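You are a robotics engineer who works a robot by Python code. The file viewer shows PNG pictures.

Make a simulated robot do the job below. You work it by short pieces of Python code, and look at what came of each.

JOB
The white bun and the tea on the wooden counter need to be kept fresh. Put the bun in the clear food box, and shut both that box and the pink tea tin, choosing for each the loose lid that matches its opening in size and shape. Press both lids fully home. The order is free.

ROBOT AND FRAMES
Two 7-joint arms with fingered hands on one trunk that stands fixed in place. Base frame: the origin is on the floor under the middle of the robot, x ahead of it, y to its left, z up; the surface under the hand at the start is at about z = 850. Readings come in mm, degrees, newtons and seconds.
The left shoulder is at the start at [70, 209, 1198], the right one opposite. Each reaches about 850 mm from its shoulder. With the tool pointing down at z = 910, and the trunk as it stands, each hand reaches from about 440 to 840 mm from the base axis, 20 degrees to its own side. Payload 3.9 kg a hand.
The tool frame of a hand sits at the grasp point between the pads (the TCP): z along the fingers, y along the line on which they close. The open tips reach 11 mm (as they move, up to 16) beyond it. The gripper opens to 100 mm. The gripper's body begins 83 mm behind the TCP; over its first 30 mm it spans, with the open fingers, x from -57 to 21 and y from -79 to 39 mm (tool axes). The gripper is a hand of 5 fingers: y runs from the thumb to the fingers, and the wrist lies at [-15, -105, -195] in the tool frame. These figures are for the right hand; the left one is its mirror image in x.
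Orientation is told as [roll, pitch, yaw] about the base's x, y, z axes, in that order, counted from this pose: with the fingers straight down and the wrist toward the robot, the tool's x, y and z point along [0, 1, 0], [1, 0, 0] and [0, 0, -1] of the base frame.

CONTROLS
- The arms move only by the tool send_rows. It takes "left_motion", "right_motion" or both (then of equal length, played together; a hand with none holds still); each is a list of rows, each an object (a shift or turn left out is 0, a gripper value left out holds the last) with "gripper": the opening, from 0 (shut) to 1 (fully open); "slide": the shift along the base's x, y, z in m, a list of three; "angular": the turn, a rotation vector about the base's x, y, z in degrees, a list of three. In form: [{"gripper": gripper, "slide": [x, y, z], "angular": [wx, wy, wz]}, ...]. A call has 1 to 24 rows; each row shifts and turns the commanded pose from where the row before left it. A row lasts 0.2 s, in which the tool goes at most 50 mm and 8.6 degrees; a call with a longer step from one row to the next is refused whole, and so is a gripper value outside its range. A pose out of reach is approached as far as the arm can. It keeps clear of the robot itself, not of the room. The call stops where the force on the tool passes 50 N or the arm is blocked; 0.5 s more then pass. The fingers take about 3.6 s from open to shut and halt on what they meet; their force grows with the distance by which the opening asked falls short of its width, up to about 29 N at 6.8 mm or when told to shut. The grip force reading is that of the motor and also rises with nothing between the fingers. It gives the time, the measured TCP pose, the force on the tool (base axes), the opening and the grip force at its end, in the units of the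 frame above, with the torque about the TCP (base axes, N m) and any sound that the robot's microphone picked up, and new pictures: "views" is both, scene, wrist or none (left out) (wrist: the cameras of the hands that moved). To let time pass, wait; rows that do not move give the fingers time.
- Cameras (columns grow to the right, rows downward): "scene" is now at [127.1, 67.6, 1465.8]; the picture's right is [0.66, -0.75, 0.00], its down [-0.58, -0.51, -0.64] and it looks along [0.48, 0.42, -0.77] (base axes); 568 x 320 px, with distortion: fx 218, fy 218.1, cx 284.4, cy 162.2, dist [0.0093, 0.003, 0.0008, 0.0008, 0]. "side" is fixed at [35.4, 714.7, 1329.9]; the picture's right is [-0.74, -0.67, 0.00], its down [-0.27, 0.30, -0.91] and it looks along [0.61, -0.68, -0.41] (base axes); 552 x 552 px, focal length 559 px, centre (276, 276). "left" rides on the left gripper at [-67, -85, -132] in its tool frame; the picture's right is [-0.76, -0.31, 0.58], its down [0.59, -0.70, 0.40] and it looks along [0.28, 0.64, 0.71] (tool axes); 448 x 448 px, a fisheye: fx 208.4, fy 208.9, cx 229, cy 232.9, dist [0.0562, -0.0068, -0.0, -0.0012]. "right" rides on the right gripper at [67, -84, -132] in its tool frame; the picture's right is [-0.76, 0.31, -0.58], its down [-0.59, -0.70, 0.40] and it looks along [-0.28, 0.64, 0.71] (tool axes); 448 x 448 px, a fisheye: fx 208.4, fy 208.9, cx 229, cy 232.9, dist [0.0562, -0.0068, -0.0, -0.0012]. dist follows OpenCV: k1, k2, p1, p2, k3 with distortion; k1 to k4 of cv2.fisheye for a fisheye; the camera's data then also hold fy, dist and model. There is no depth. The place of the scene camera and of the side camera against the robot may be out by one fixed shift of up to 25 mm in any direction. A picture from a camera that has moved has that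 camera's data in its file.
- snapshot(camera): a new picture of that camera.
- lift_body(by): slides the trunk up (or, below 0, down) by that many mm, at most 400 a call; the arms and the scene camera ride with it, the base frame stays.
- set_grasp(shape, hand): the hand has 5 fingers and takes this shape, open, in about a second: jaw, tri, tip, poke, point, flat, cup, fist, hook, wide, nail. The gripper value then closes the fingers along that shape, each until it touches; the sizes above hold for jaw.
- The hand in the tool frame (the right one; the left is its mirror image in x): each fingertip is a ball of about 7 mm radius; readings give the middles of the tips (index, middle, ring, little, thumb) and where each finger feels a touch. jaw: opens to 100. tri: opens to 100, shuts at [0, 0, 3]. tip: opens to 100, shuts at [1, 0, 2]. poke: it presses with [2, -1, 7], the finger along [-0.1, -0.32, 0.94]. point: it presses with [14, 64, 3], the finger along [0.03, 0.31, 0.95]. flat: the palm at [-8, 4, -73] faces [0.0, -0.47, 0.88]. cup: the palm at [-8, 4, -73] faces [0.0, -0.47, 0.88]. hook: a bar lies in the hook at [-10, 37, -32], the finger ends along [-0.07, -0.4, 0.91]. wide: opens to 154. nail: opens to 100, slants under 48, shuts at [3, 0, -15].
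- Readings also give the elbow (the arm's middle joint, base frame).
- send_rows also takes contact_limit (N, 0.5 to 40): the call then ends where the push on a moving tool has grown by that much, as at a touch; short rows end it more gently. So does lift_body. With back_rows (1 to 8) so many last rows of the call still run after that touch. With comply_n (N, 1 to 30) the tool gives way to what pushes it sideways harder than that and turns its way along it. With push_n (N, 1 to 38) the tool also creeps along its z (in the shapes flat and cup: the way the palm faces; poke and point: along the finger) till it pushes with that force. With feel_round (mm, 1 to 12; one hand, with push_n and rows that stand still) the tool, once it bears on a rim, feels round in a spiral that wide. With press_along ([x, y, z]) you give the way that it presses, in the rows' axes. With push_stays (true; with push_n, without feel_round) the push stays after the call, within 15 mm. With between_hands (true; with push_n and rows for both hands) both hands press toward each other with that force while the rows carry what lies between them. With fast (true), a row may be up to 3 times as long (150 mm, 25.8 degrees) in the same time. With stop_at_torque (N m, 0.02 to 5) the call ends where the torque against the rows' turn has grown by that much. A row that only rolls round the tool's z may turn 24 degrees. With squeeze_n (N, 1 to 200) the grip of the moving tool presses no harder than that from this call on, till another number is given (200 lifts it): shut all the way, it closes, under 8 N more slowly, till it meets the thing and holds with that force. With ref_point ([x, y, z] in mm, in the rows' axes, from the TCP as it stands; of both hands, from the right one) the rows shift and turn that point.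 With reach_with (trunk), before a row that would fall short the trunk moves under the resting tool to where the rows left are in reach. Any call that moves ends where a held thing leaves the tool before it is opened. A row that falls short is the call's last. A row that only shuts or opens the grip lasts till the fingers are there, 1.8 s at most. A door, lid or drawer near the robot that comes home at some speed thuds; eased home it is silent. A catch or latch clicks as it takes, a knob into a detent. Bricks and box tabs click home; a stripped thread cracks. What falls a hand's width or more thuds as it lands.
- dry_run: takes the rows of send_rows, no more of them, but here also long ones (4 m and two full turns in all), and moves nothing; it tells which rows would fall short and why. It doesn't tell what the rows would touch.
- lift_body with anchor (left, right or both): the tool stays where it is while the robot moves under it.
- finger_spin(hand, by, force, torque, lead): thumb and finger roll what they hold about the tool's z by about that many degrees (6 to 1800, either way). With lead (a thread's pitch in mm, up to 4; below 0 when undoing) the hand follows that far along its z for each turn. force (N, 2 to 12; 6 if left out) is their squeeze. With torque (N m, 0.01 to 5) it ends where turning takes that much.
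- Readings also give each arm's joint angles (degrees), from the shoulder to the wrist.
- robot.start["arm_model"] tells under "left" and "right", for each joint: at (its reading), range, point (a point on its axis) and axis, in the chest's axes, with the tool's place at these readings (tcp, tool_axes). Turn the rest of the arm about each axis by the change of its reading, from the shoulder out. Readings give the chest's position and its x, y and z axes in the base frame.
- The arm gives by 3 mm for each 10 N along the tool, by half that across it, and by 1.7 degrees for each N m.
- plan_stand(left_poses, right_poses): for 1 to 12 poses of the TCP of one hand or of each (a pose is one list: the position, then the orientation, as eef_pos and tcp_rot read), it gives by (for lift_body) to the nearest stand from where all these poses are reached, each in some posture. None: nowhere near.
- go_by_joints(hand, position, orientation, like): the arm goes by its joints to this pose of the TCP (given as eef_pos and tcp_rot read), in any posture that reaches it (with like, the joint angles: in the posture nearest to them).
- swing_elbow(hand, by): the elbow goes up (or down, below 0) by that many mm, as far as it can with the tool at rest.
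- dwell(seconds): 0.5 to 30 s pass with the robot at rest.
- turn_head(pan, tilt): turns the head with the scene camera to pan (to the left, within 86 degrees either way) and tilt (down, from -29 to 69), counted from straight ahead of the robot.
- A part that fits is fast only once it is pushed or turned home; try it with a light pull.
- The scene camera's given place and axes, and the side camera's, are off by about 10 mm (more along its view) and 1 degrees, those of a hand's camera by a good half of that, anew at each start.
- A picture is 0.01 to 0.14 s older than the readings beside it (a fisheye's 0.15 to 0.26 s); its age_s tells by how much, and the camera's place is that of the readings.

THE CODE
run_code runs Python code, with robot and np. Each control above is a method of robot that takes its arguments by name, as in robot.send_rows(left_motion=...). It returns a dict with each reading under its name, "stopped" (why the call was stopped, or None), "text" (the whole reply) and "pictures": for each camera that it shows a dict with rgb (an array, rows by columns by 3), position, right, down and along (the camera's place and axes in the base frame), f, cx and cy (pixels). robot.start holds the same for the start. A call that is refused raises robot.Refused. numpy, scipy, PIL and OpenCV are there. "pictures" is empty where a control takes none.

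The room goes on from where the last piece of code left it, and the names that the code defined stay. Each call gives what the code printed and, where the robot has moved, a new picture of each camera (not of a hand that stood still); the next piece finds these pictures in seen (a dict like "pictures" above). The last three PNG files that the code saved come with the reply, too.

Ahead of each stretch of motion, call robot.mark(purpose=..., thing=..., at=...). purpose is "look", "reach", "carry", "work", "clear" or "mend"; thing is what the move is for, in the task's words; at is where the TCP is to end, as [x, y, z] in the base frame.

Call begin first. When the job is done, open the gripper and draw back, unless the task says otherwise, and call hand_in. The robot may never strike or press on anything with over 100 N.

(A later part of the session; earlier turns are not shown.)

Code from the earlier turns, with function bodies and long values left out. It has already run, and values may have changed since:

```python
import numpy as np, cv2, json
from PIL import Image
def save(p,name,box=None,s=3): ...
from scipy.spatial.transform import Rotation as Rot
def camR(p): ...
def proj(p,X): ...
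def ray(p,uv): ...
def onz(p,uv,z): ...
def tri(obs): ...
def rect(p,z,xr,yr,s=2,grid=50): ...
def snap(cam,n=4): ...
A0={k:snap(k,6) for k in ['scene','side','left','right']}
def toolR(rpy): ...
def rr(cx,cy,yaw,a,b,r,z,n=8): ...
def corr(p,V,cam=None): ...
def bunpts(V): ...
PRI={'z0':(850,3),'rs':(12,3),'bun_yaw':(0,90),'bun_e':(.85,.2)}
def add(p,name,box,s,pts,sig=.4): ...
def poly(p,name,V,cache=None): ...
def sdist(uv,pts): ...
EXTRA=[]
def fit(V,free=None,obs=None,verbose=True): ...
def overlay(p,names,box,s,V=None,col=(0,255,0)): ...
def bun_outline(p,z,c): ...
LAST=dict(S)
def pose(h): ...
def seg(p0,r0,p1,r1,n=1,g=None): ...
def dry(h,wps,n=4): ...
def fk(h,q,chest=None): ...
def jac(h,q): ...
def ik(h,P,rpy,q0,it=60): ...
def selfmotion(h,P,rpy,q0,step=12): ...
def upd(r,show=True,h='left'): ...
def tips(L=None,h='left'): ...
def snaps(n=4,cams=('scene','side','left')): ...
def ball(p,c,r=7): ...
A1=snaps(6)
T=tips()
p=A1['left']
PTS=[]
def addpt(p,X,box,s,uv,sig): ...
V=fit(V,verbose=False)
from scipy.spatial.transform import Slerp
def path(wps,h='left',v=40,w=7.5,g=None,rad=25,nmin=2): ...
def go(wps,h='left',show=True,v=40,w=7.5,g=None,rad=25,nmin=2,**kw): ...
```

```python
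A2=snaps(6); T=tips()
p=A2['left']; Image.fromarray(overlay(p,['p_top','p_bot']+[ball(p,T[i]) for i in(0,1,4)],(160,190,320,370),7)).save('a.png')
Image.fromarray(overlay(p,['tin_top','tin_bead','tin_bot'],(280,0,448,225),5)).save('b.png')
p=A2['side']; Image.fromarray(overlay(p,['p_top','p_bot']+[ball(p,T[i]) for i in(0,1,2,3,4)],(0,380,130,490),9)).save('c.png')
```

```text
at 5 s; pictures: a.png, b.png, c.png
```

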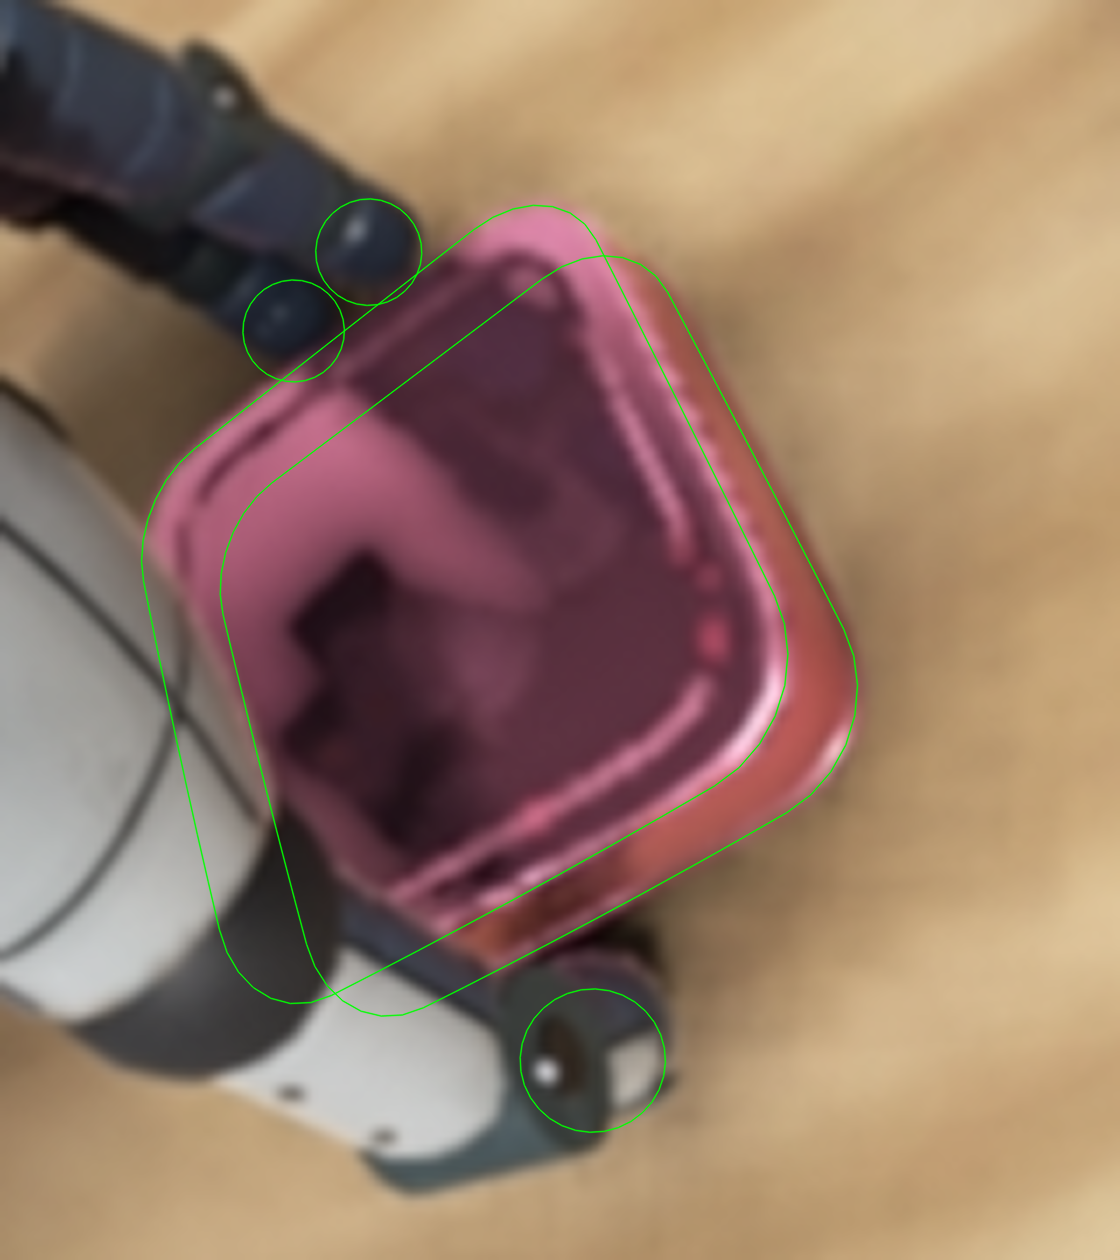

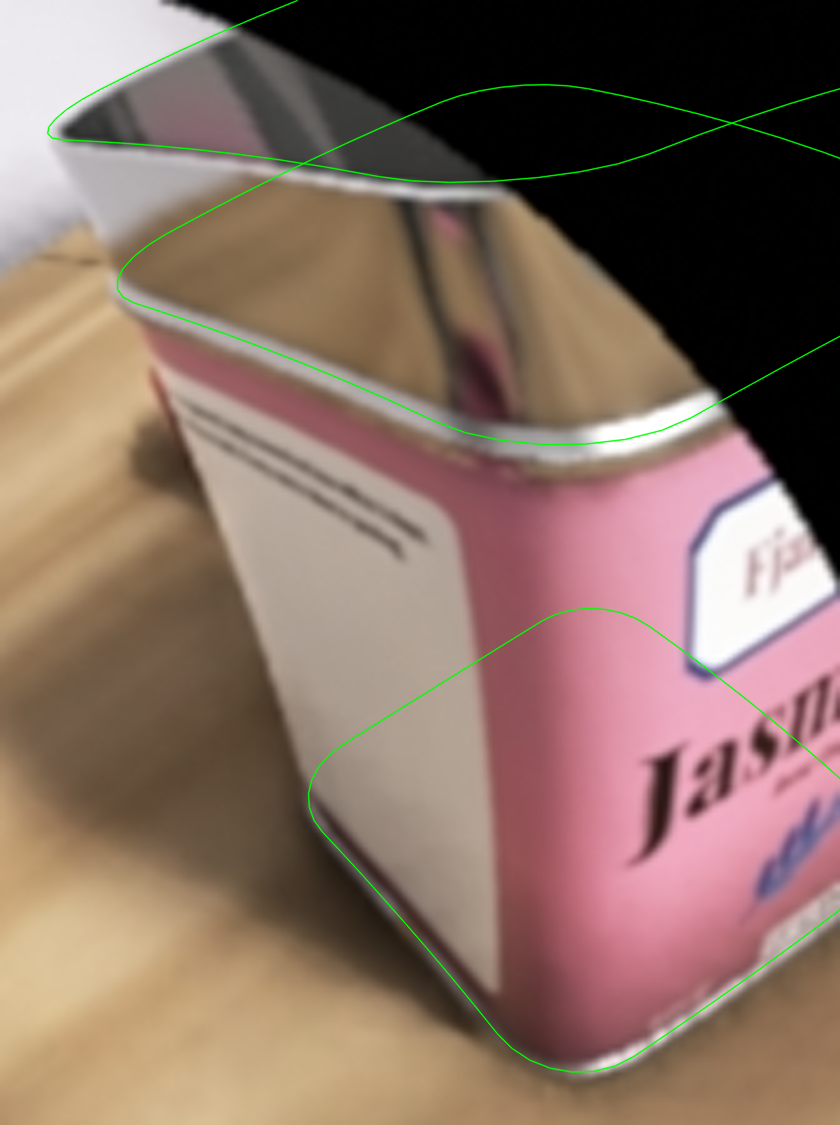

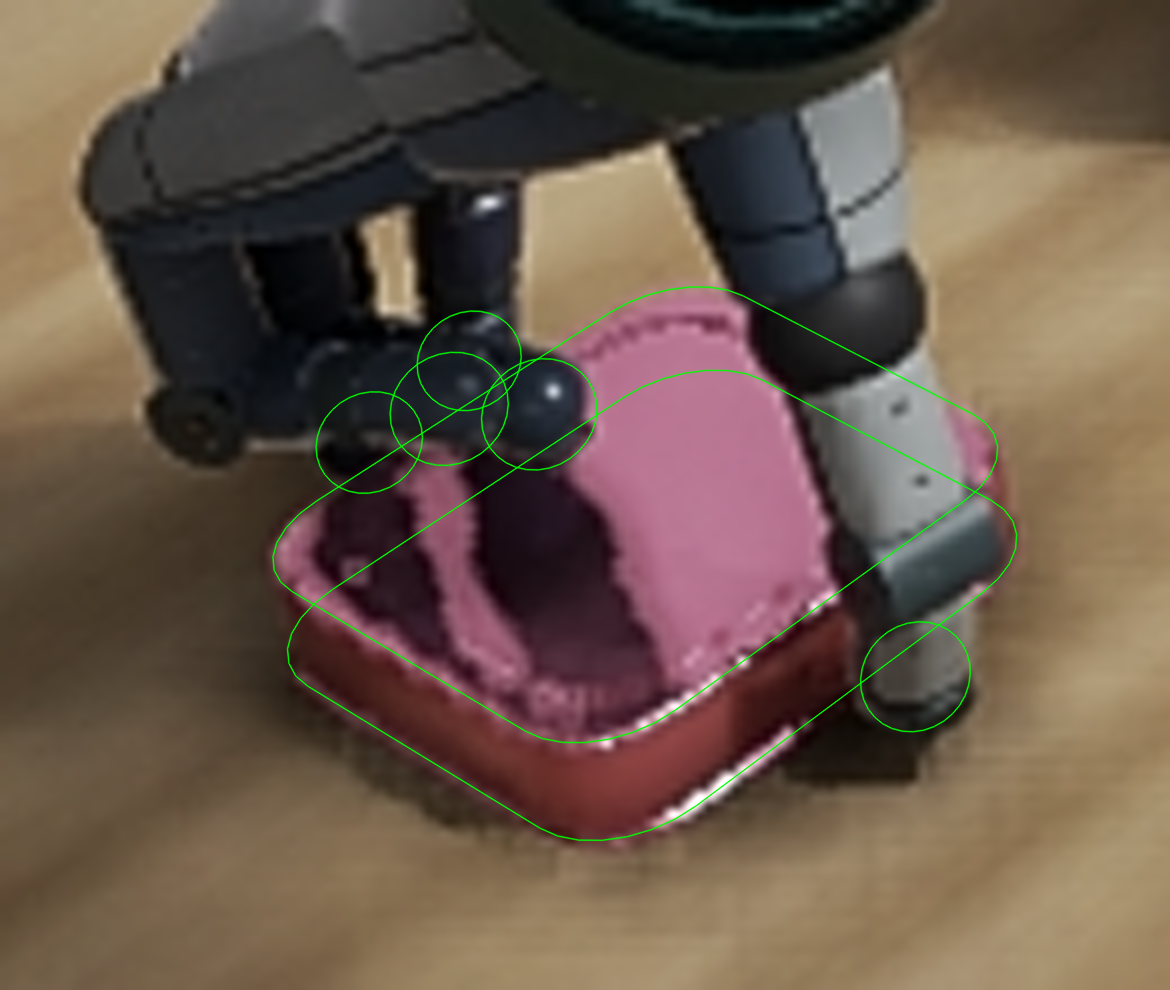

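```python
r=upd(robot.send_rows(left_motion=[{'gripper':0.0}],squeeze_n=20))
A3=snaps(6); T=tips()
p=A3['left']; Image.fromarray(overlay(p,['p_top','p_bot']+[ball(p,T[i]) for i in(0,1,4)],(160,190,320,370),7)).save('a.png')
```

```text
time: 6.9
left_eef_pos: [587.8, 464.6, 866.7]
left_tcp_rot: [-0.4, -0.1, 8.9]
left_contact_force: [-0.1, -0.1, 1.8]
left_mean force: [-0.1, 0.03, 0.28]
left_ft_torque: [-0.04, -0.06, 0.03]
left_grip_width: 74.9
left_grip_force: 20.7
left_shape: tri
left_fingertips: [[-8.2, 45.9, 2.6], [8.5, 46.8, 3.4], [23.7, -18.4, -48.9], [32.0, -16.6, -57.3], [-1.3, -45.5, 3.1]]
left_touch: [[-8.9, 42.3, 2.0], [8.8, 41.1, 3.0], -, -, [-0.3, -40.1, 2.4]]
left_joint angles: [128.2, 53.5, 6.1, 85.2, -78.1, -11.9, 37.4]
left_elbow: [223.4, 439.2, 1282.8]
left joints allow a turn about the tool's z of: [0.0, 0.0]
chest position: [0.1, -0.5, 1198.5]
at 7 s; pictures: scene, left, side, a.png
```

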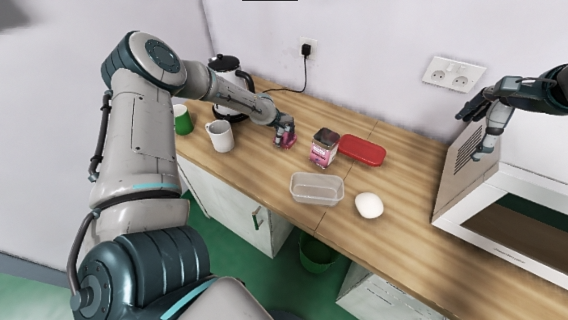

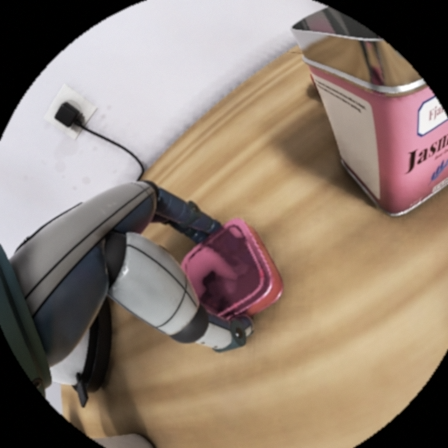

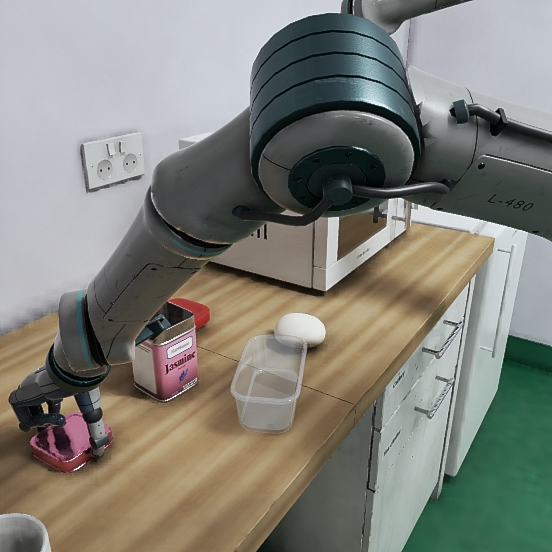

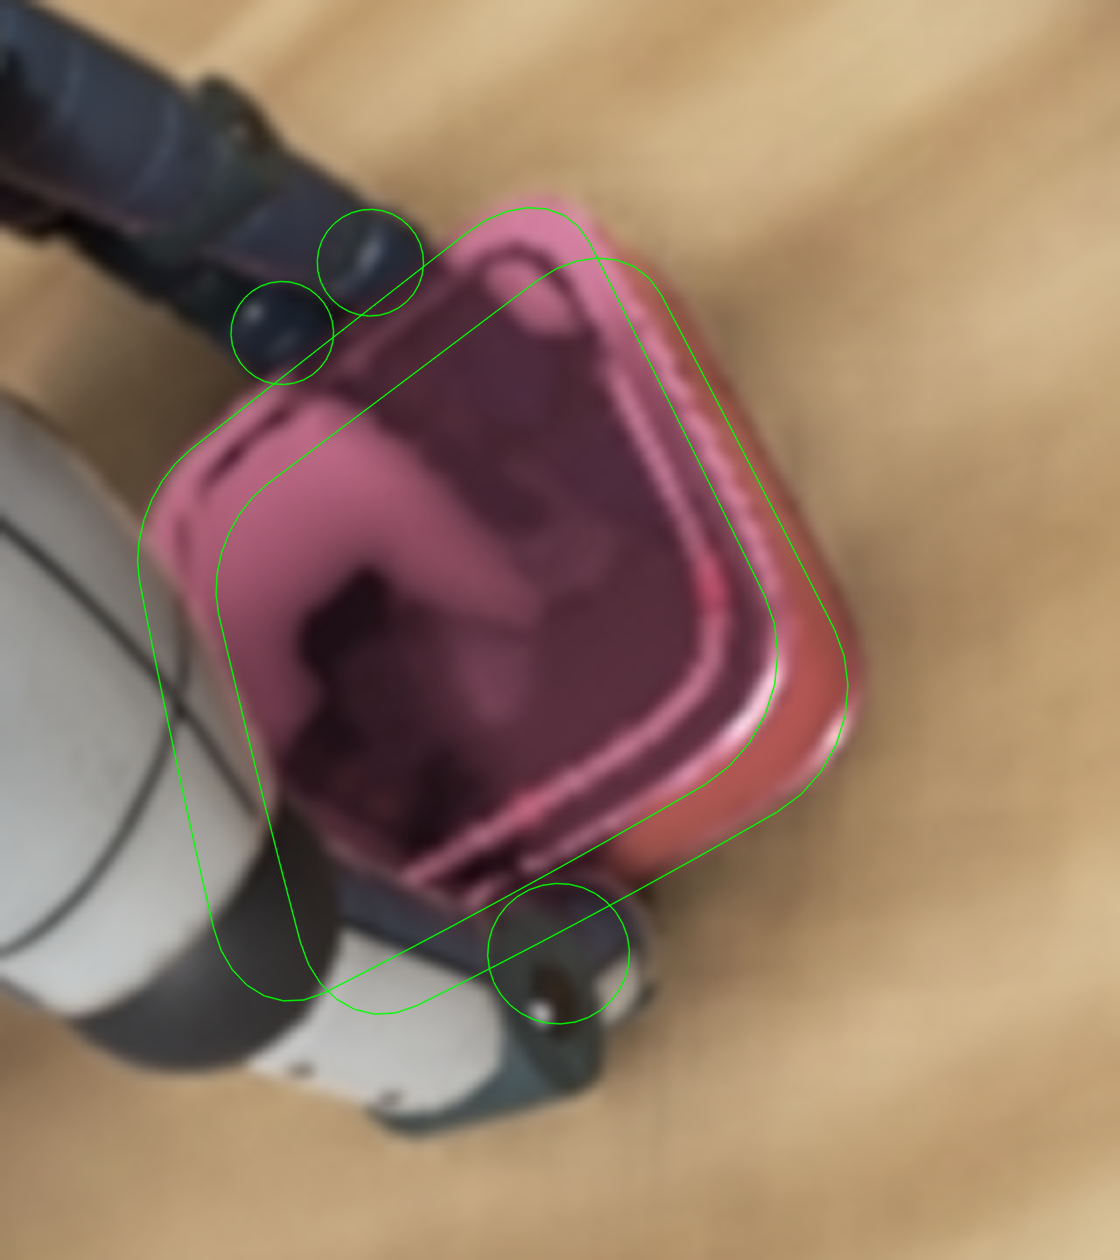

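```python
for A in (A1,A2,A3):
    p=A['left']; L=p['L']; print(p['position'],toolR(L['left_tcp_rot']).T@(p['position']-L['left_eef_pos']))
robot.mark(purpose='carry',thing='pink tin lid',at=[609,301,963])
P,r_=pose('left')
rows=path([((P[0],P[1],930),(0,0,8)),((592,440,1003),(0,0,6)),((609,301,1003),(0,0,2.7)),((609,301,990),(0,0,2.7))],v=32,rad=15)
print(np.cumsum([r['slide'] for r in rows],0)*1000+P)
print(robot.dry_run(left_motion=rows)['text'])
r=upd(robot.send_rows(left_motion=rows))
A4=snaps(6); T=tips()
p=A4['left']; L=p['L']; print(p['position'],toolR(L['left_tcp_rot']).T@(p['position']-L['left_eef_pos']))
Image.fromarray(overlay(p,['tin_top','tin_bead','tin_bot'],(170,190,350,370),7)).save('a.png')
save(A4['side'],'b.png',(105,255,225,410),8)
save(A4['scene'],'c.png',(295,105,355,175),14)
```

```text
[ 504.   386.5 1106.9] [ -66.6  -86.2 -132.1]
[512.4 386.2 998.5] [ -66.6  -84.1 -132.4]
[511.5 385.3 998.6] [ -67.5  -87.4 -131.6]
[[ 587.8  464.6  882. ]
 [ 587.8  464.6  912.6]
 [ 588.5  460.3  942.4]
 [ 590.2  450.7  971.3]
 [ 592.   439.   997.5]
 [ 595.4  412.5 1003. ]
 [ 599.1  382.2 1003. ]
 [ 602.8  351.8 1003. ]
 [ 606.5  321.5 1003. ]
 [ 608.8  302.9  998.7]
 [ 609.   301.   990. ]]
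every row is in reach
left fingertips at the last pose, as now bent (base frame): [[653.0, 295.0, 987.0], [652.0, 312.0, 986.0], [588.0, 323.0, 1038.0], [589.0, 332.0, 1047.0], [562.0, 298.0, 987.0]]
time: 8.8
left_eef_pos: [600.2, 357.2, 1004.0]
left_tcp_rot: [0.0, 0.2, 4.1]
left_contact_force: [0.0, 1.1, -0.2]
left_ft_torque: [-0.02, 0.03, 0.0]
left_grip_width: 42.3
left_grip_force: 0.1
left_shape: tri
left_fingertips: [[-9.1, 35.0, 3.7], [8.9, 20.9, 3.0], [24.6, -17.0, -43.0], [33.2, -15.5, -50.9], [-0.3, -26.2, 2.2]]
left_joint angles: [148.9, 46.4, 7.9, 99.1, -70.7, -29.9, 45.5]
left_elbow: [200.5, 415.1, 1356.8]
left joints allow a turn about the tool's z of: [110.0, -130.0]
chest position: [0.9, -0.1, 1199.0]
heard: thud
stopped in row 8 (left hand): the held thing left the tool; the commanded pose is now the measured one
[ 520.8  286.9 1136.2] [ -64.4  -84.7 -131.9]
at 9 s; pictures: scene, left, side, a.png, b.png, c.png
```

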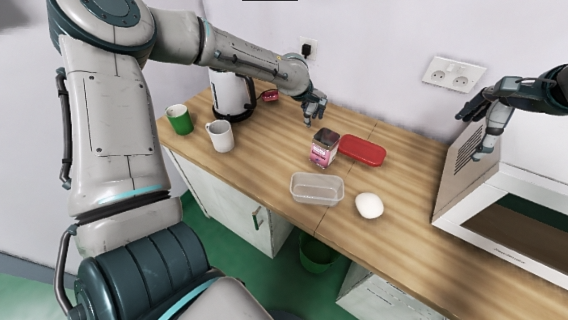

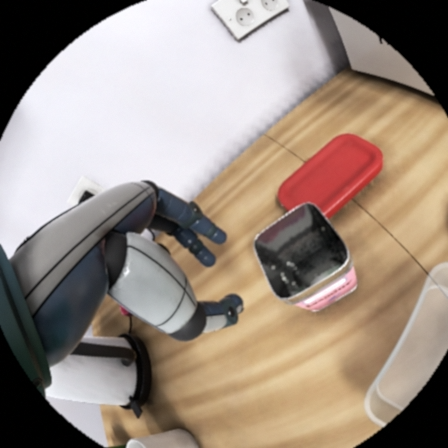

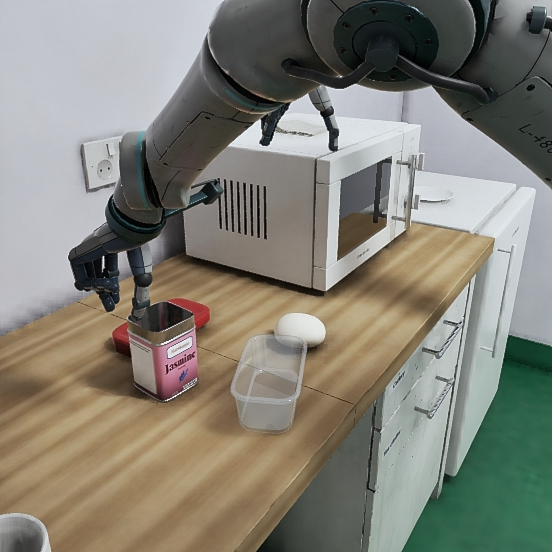

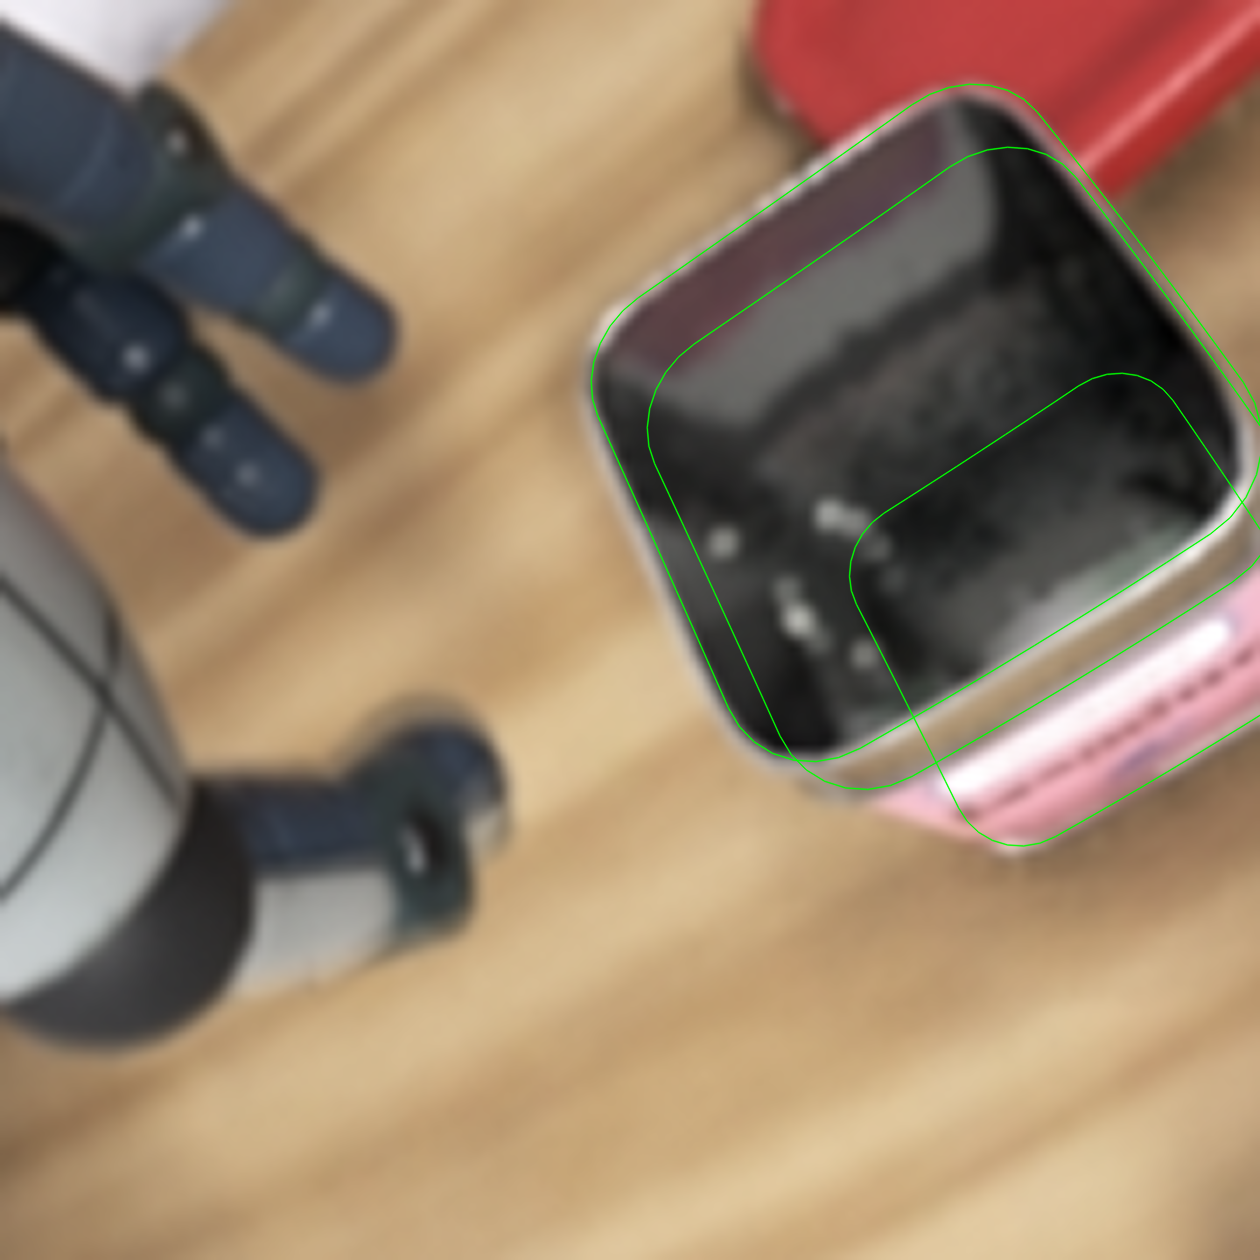

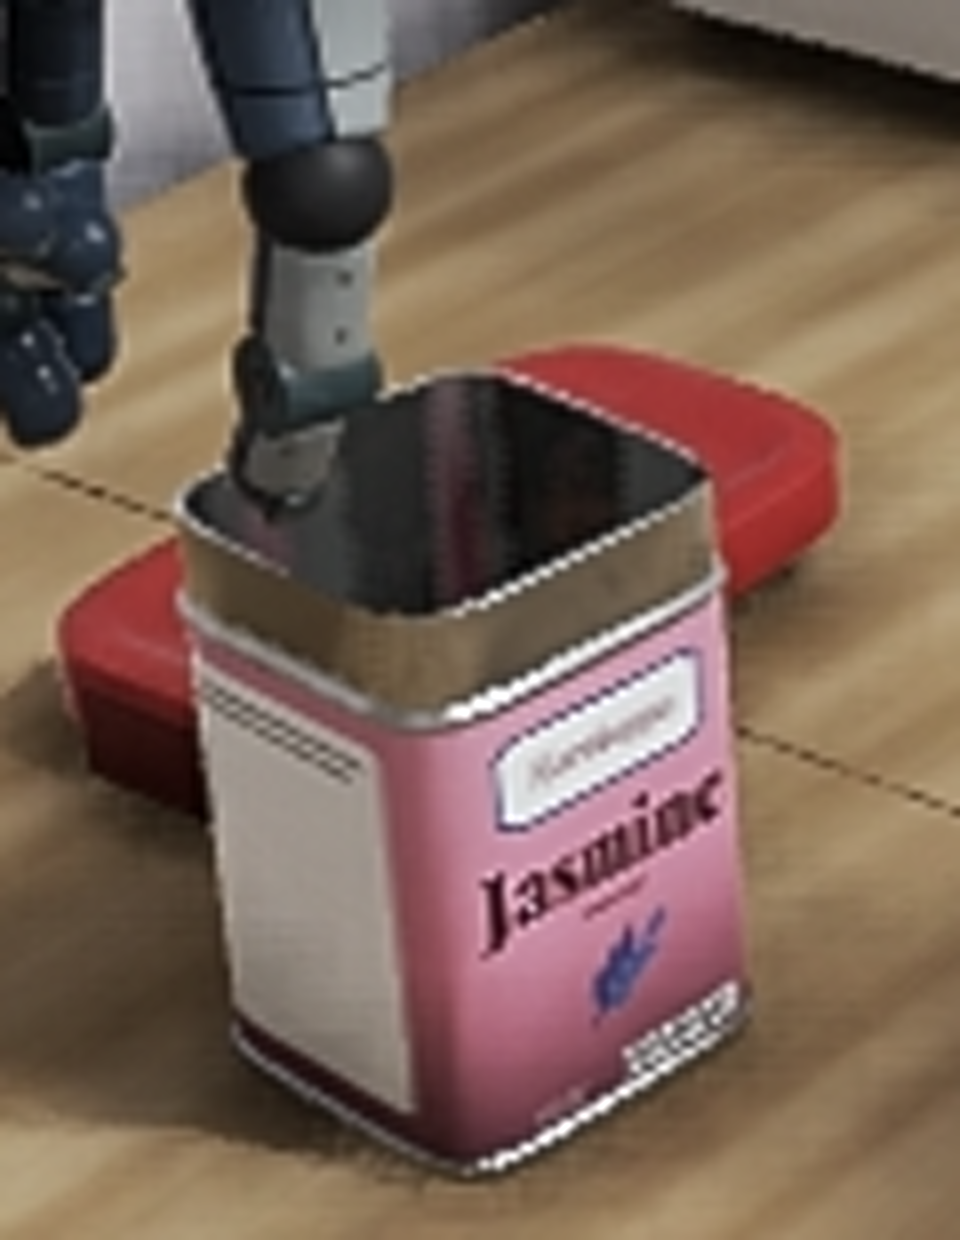

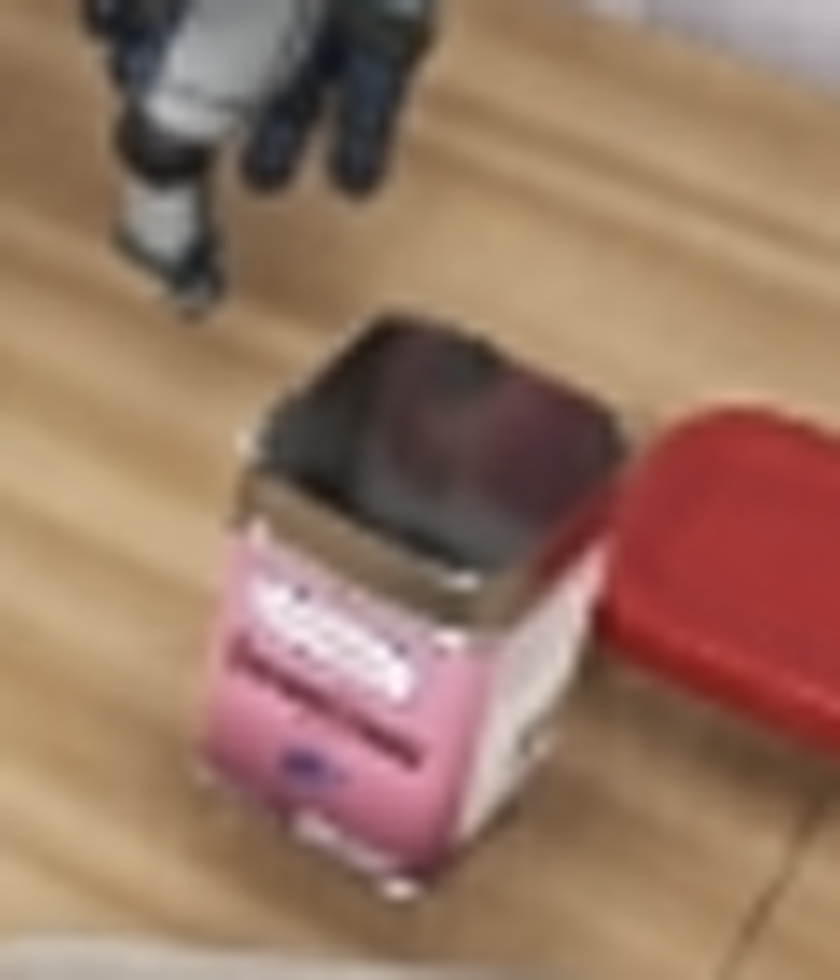

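```python
A5=snaps(6,('scene','side','left','right'))
save(A5['scene'],'a.png',(205,55,325,135),11)
save(A5['left'],'b.png',(70,250,170,400),7)
save(A5['right'],'c.png',(10,30,170,170),8)
```

```text
at 10 s; pictures: a.png, b.png, c.png
```

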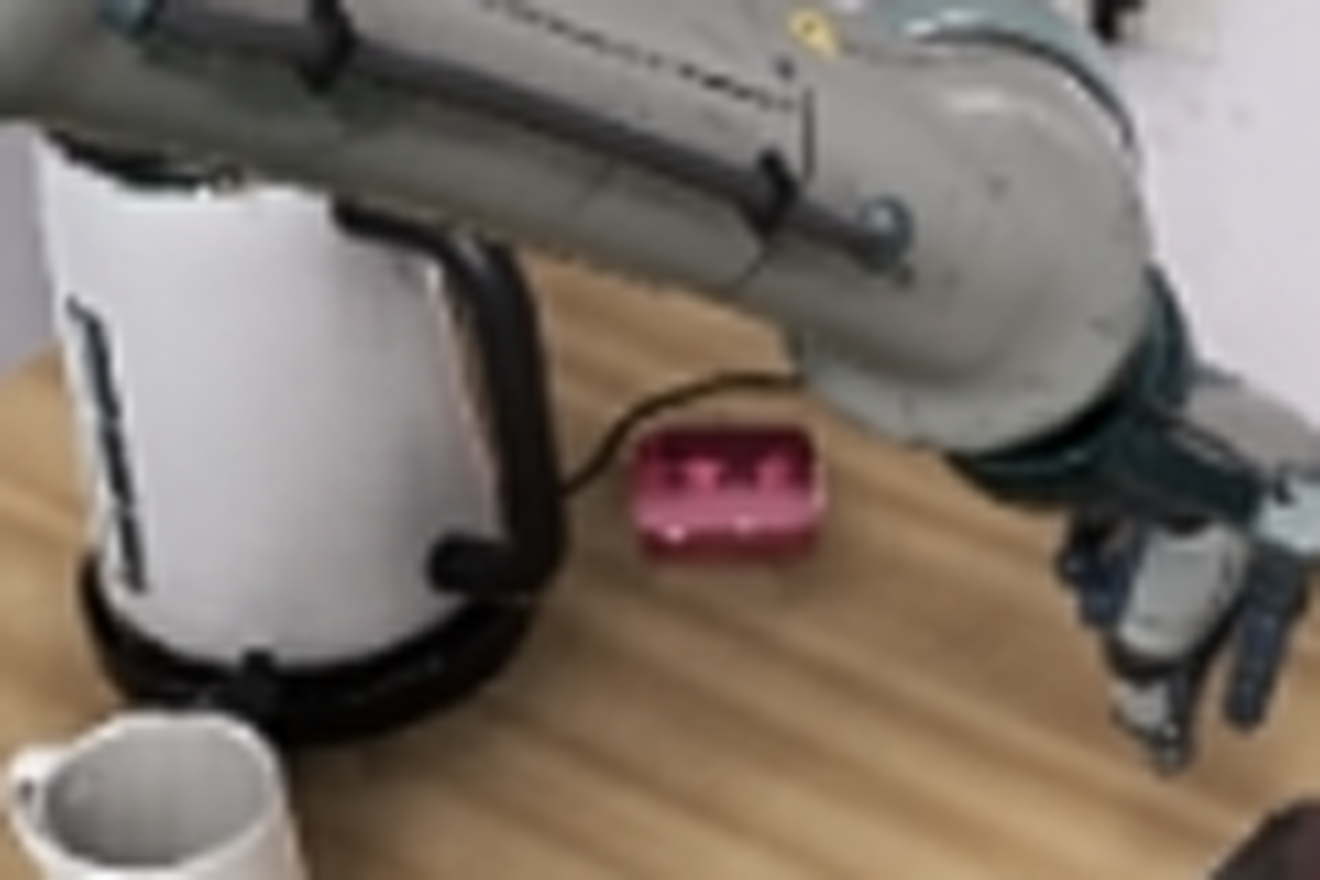

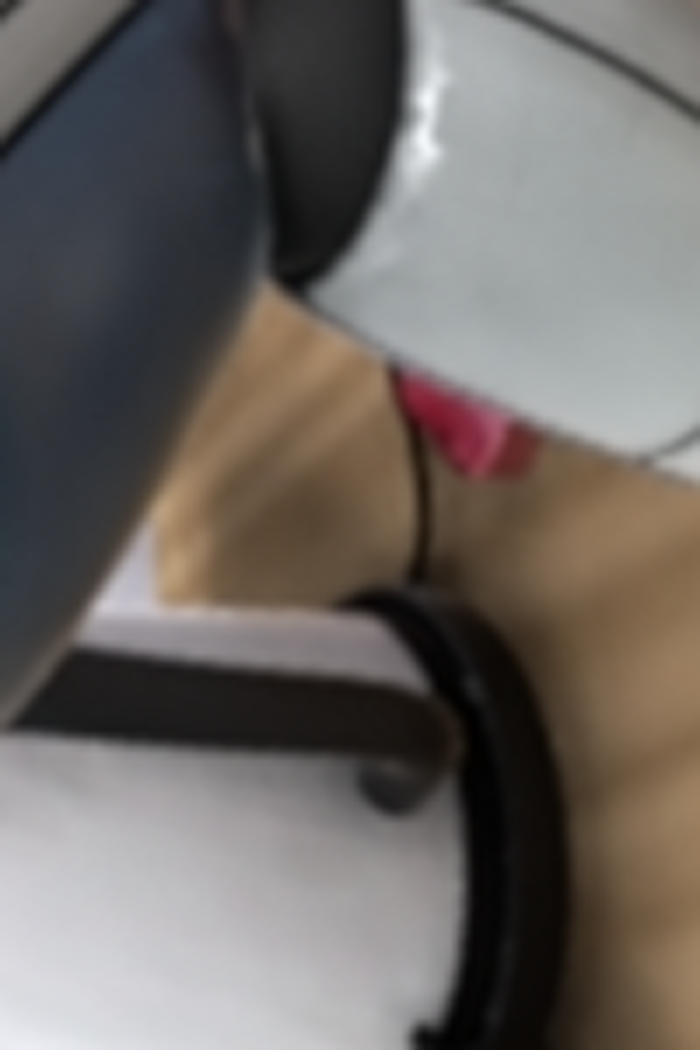

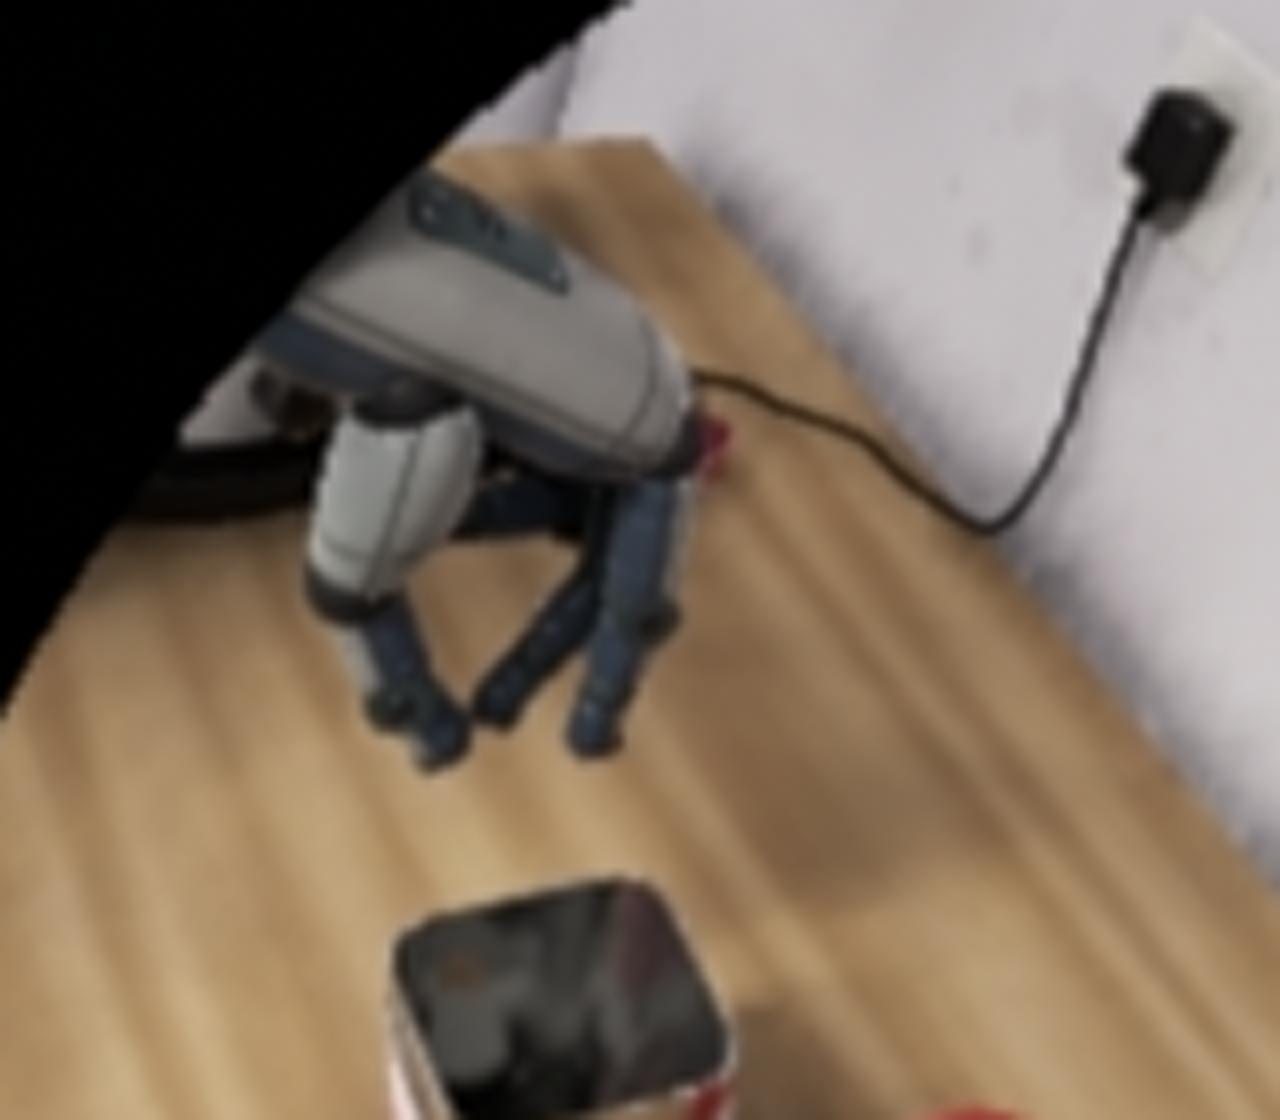

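```python
sc5=corr(A5['scene'],V)
def px(box,s,pts): return (np.array(pts,float)+.5)/s-.5+np.array(box[:2])
print('lid corners',onz(sc5,px((205,55),11,[(640,435),(810,428),(822,525),(635,535)]),867))
print('kettle base',onz(sc5,px((205,55),11,[(100,670),(300,745),(480,680),(535,600)]),850.5))
print('wall',onz(corr(A5['right'],V),px((10,30),8,[(650,140),(1000,545),(1270,870)]),850.5))
lf5=corr(A5['left'],V)
print('handle low',tri([(sc5,px((205,55),11,(530,575))),(lf5,px((70,250),7,(420,735)))]))
ims=[rect(sc5,860,(450,950),(400,950),1.6),rect(corr(A1['left'],V),850.5,(450,950),(400,950),1.6)]
Image.fromarray(np.hstack(ims)).save('a.png')
d=np.abs(A5['scene']['rgb'].astype(int)-A2['scene']['rgb']).astype(np.uint8)
save(np.vstack([A2['scene']['rgb'][40:170,150:350],A5['scene']['rgb'][40:170,150:350],d[40:170,150:350]]),'b.png',None,4)
```

```text
lid corners [[735.1 737.7 867. ]
 [788.2 686.8 867. ]
 [740.1 635.4 867. ]
 [683.3 688.  867. ]]
kettle base [[492.3 800.  850.5]
 [516.5 705.2 850.5]
 [589.8 682.7 850.5]
 [639.8 704.3 850.5]]
wall [[ 829.  1037.   850.5]
 [ 898.7  621.8  850.5]
 [ 933.5  404.5  850.5]]
handle low (array([597.2, 651.6, 912.9]), [array([ 0. , -0.1]), array([0.2, 0.1])])
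at 10 s; pictures: a.png, b.png
```

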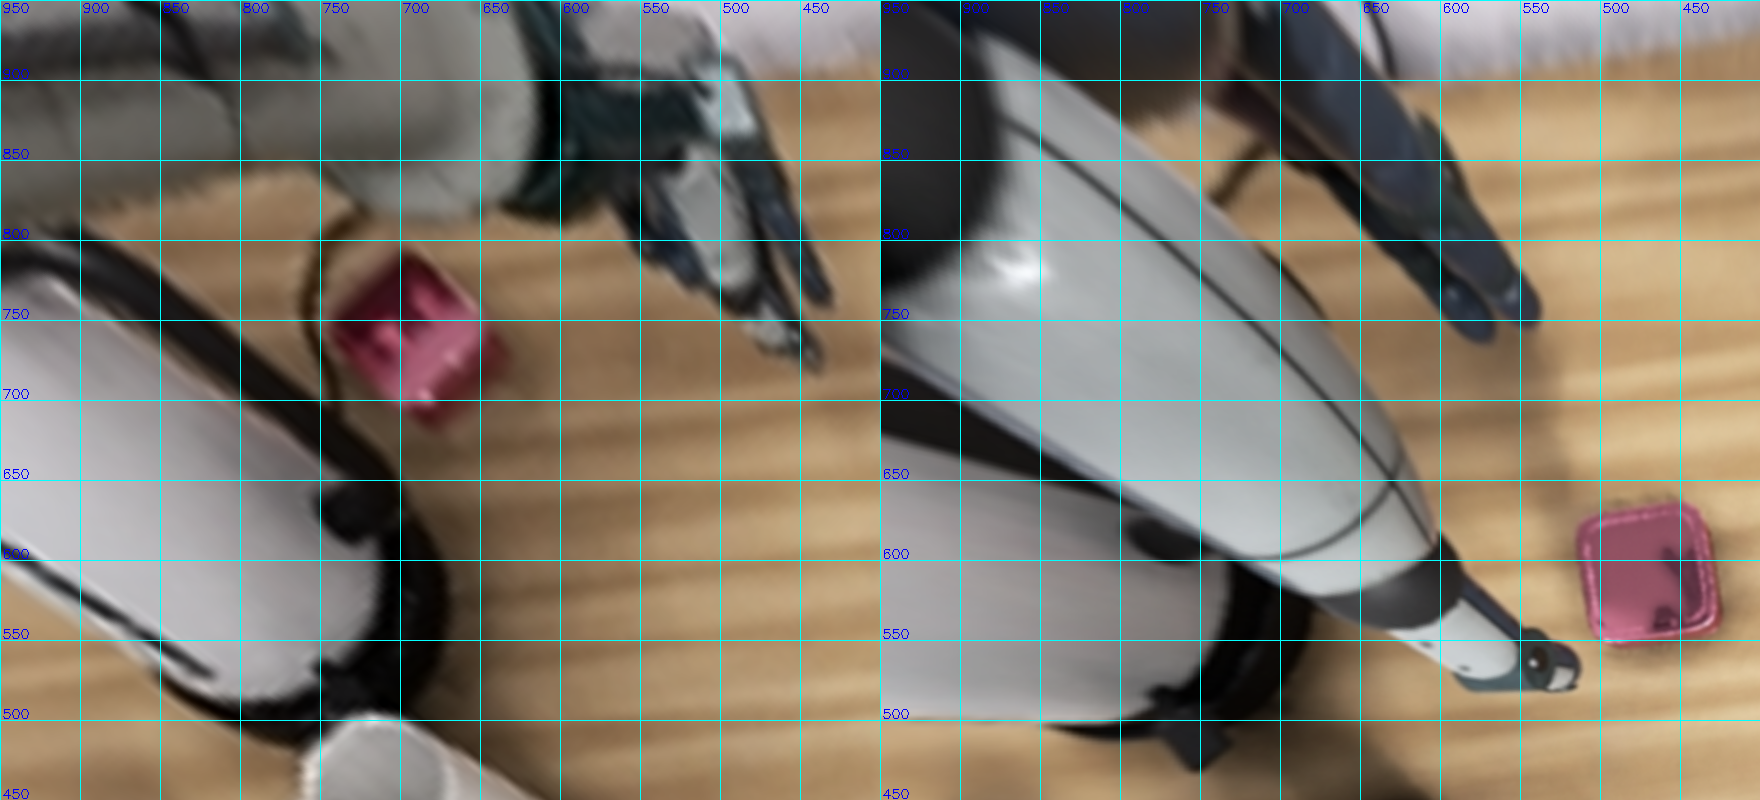

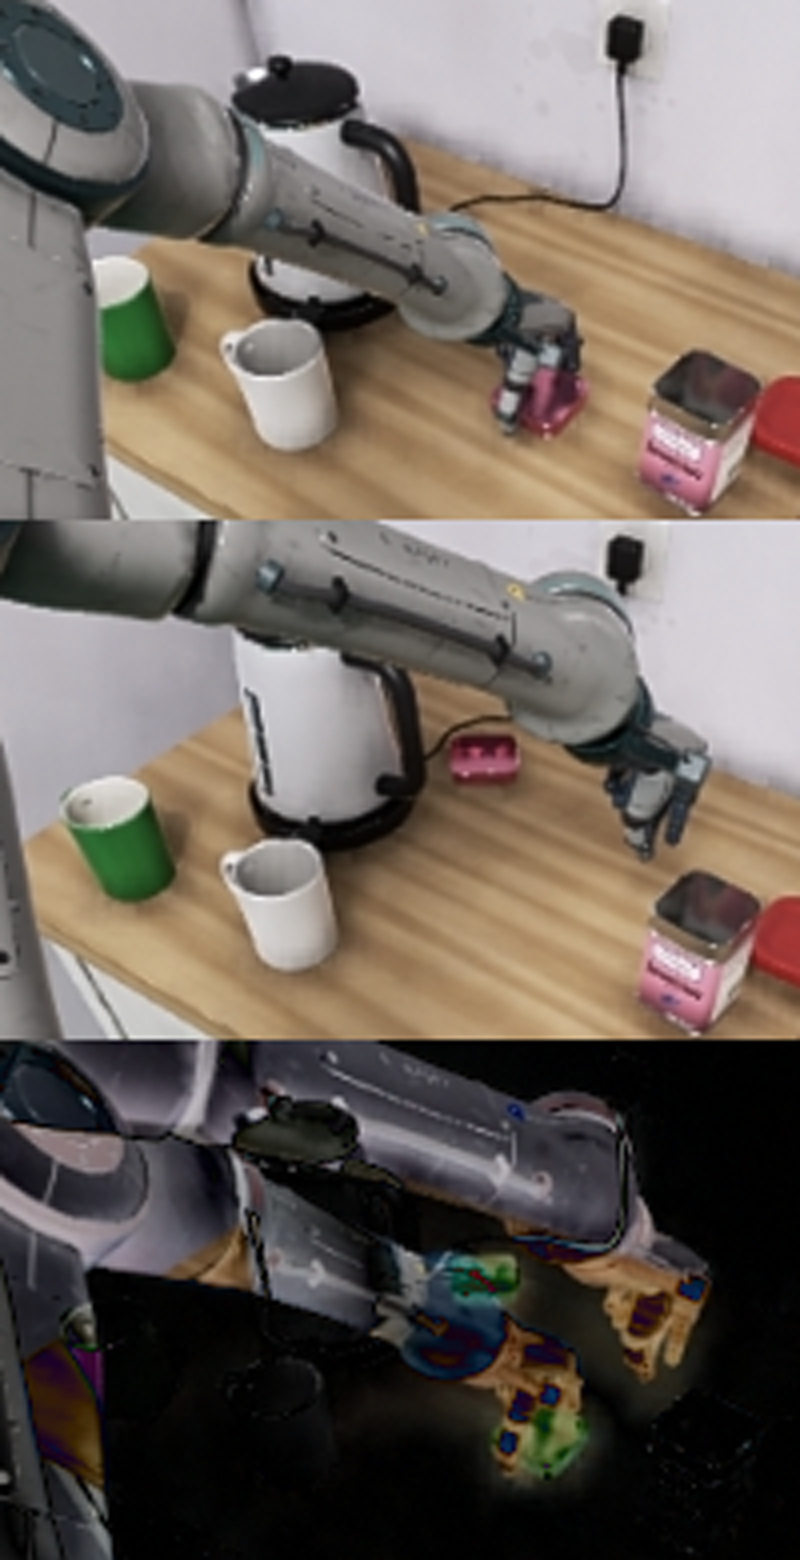

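```python
sc2=corr(A2['scene'],V); lf0=corr(A0['left'],V)
# handle centre line: rays of one view cut with the handle's vertical plane guessed from two views
print(tri([(sc2,px((150,40),4,(398,152))),(lf0,px((110,150),5,(320,122)))]))
print(tri([(sc5,px((205,55),11,(530,575))),(lf0,px((110,150),5,(508,262))),(lf5,px((70,250),7,(420,735)))]))
print('knob',tri([(sc2,px((150,40),4,(280,68))),(lf0,px((110,150),5,(160,130)))]))
q=np.array(LAST['left_joint angles'])
for j4 in (2,10,15,20,30,40):
    q[3]=j4; pts=fk('left',q)[2]; print(j4,np.linalg.norm(pts[5]-pts[1]))
save(A5['left'],'a.png',(0,280,220,448),5)
save(A5['side'],'b.png',(50,100,250,330),5)
save(A2['side'],'c.png',(0,250,200,480),5)
```

```text
(array([ 608.8,  661.9, 1030.1]), [array([0.6, 0.5]), array([-1.2,  0.3])])
(array([596.8, 647.2, 917.4]), [array([ 0.5, -0.6]), array([0.6, 1.6]), array([-0.7, -0.1])])
knob (array([ 523.2,  652.2, 1122. ]), [array([8.9, 6.2]), array([-18.6,   5.8])])
2 625.9727903156518
10 627.833233578855
15 627.4520037473638
20 625.8835484272238
30 619.1994164886282
40 607.8326591984107
at 10 s; pictures: a.png, b.png, c.png
```

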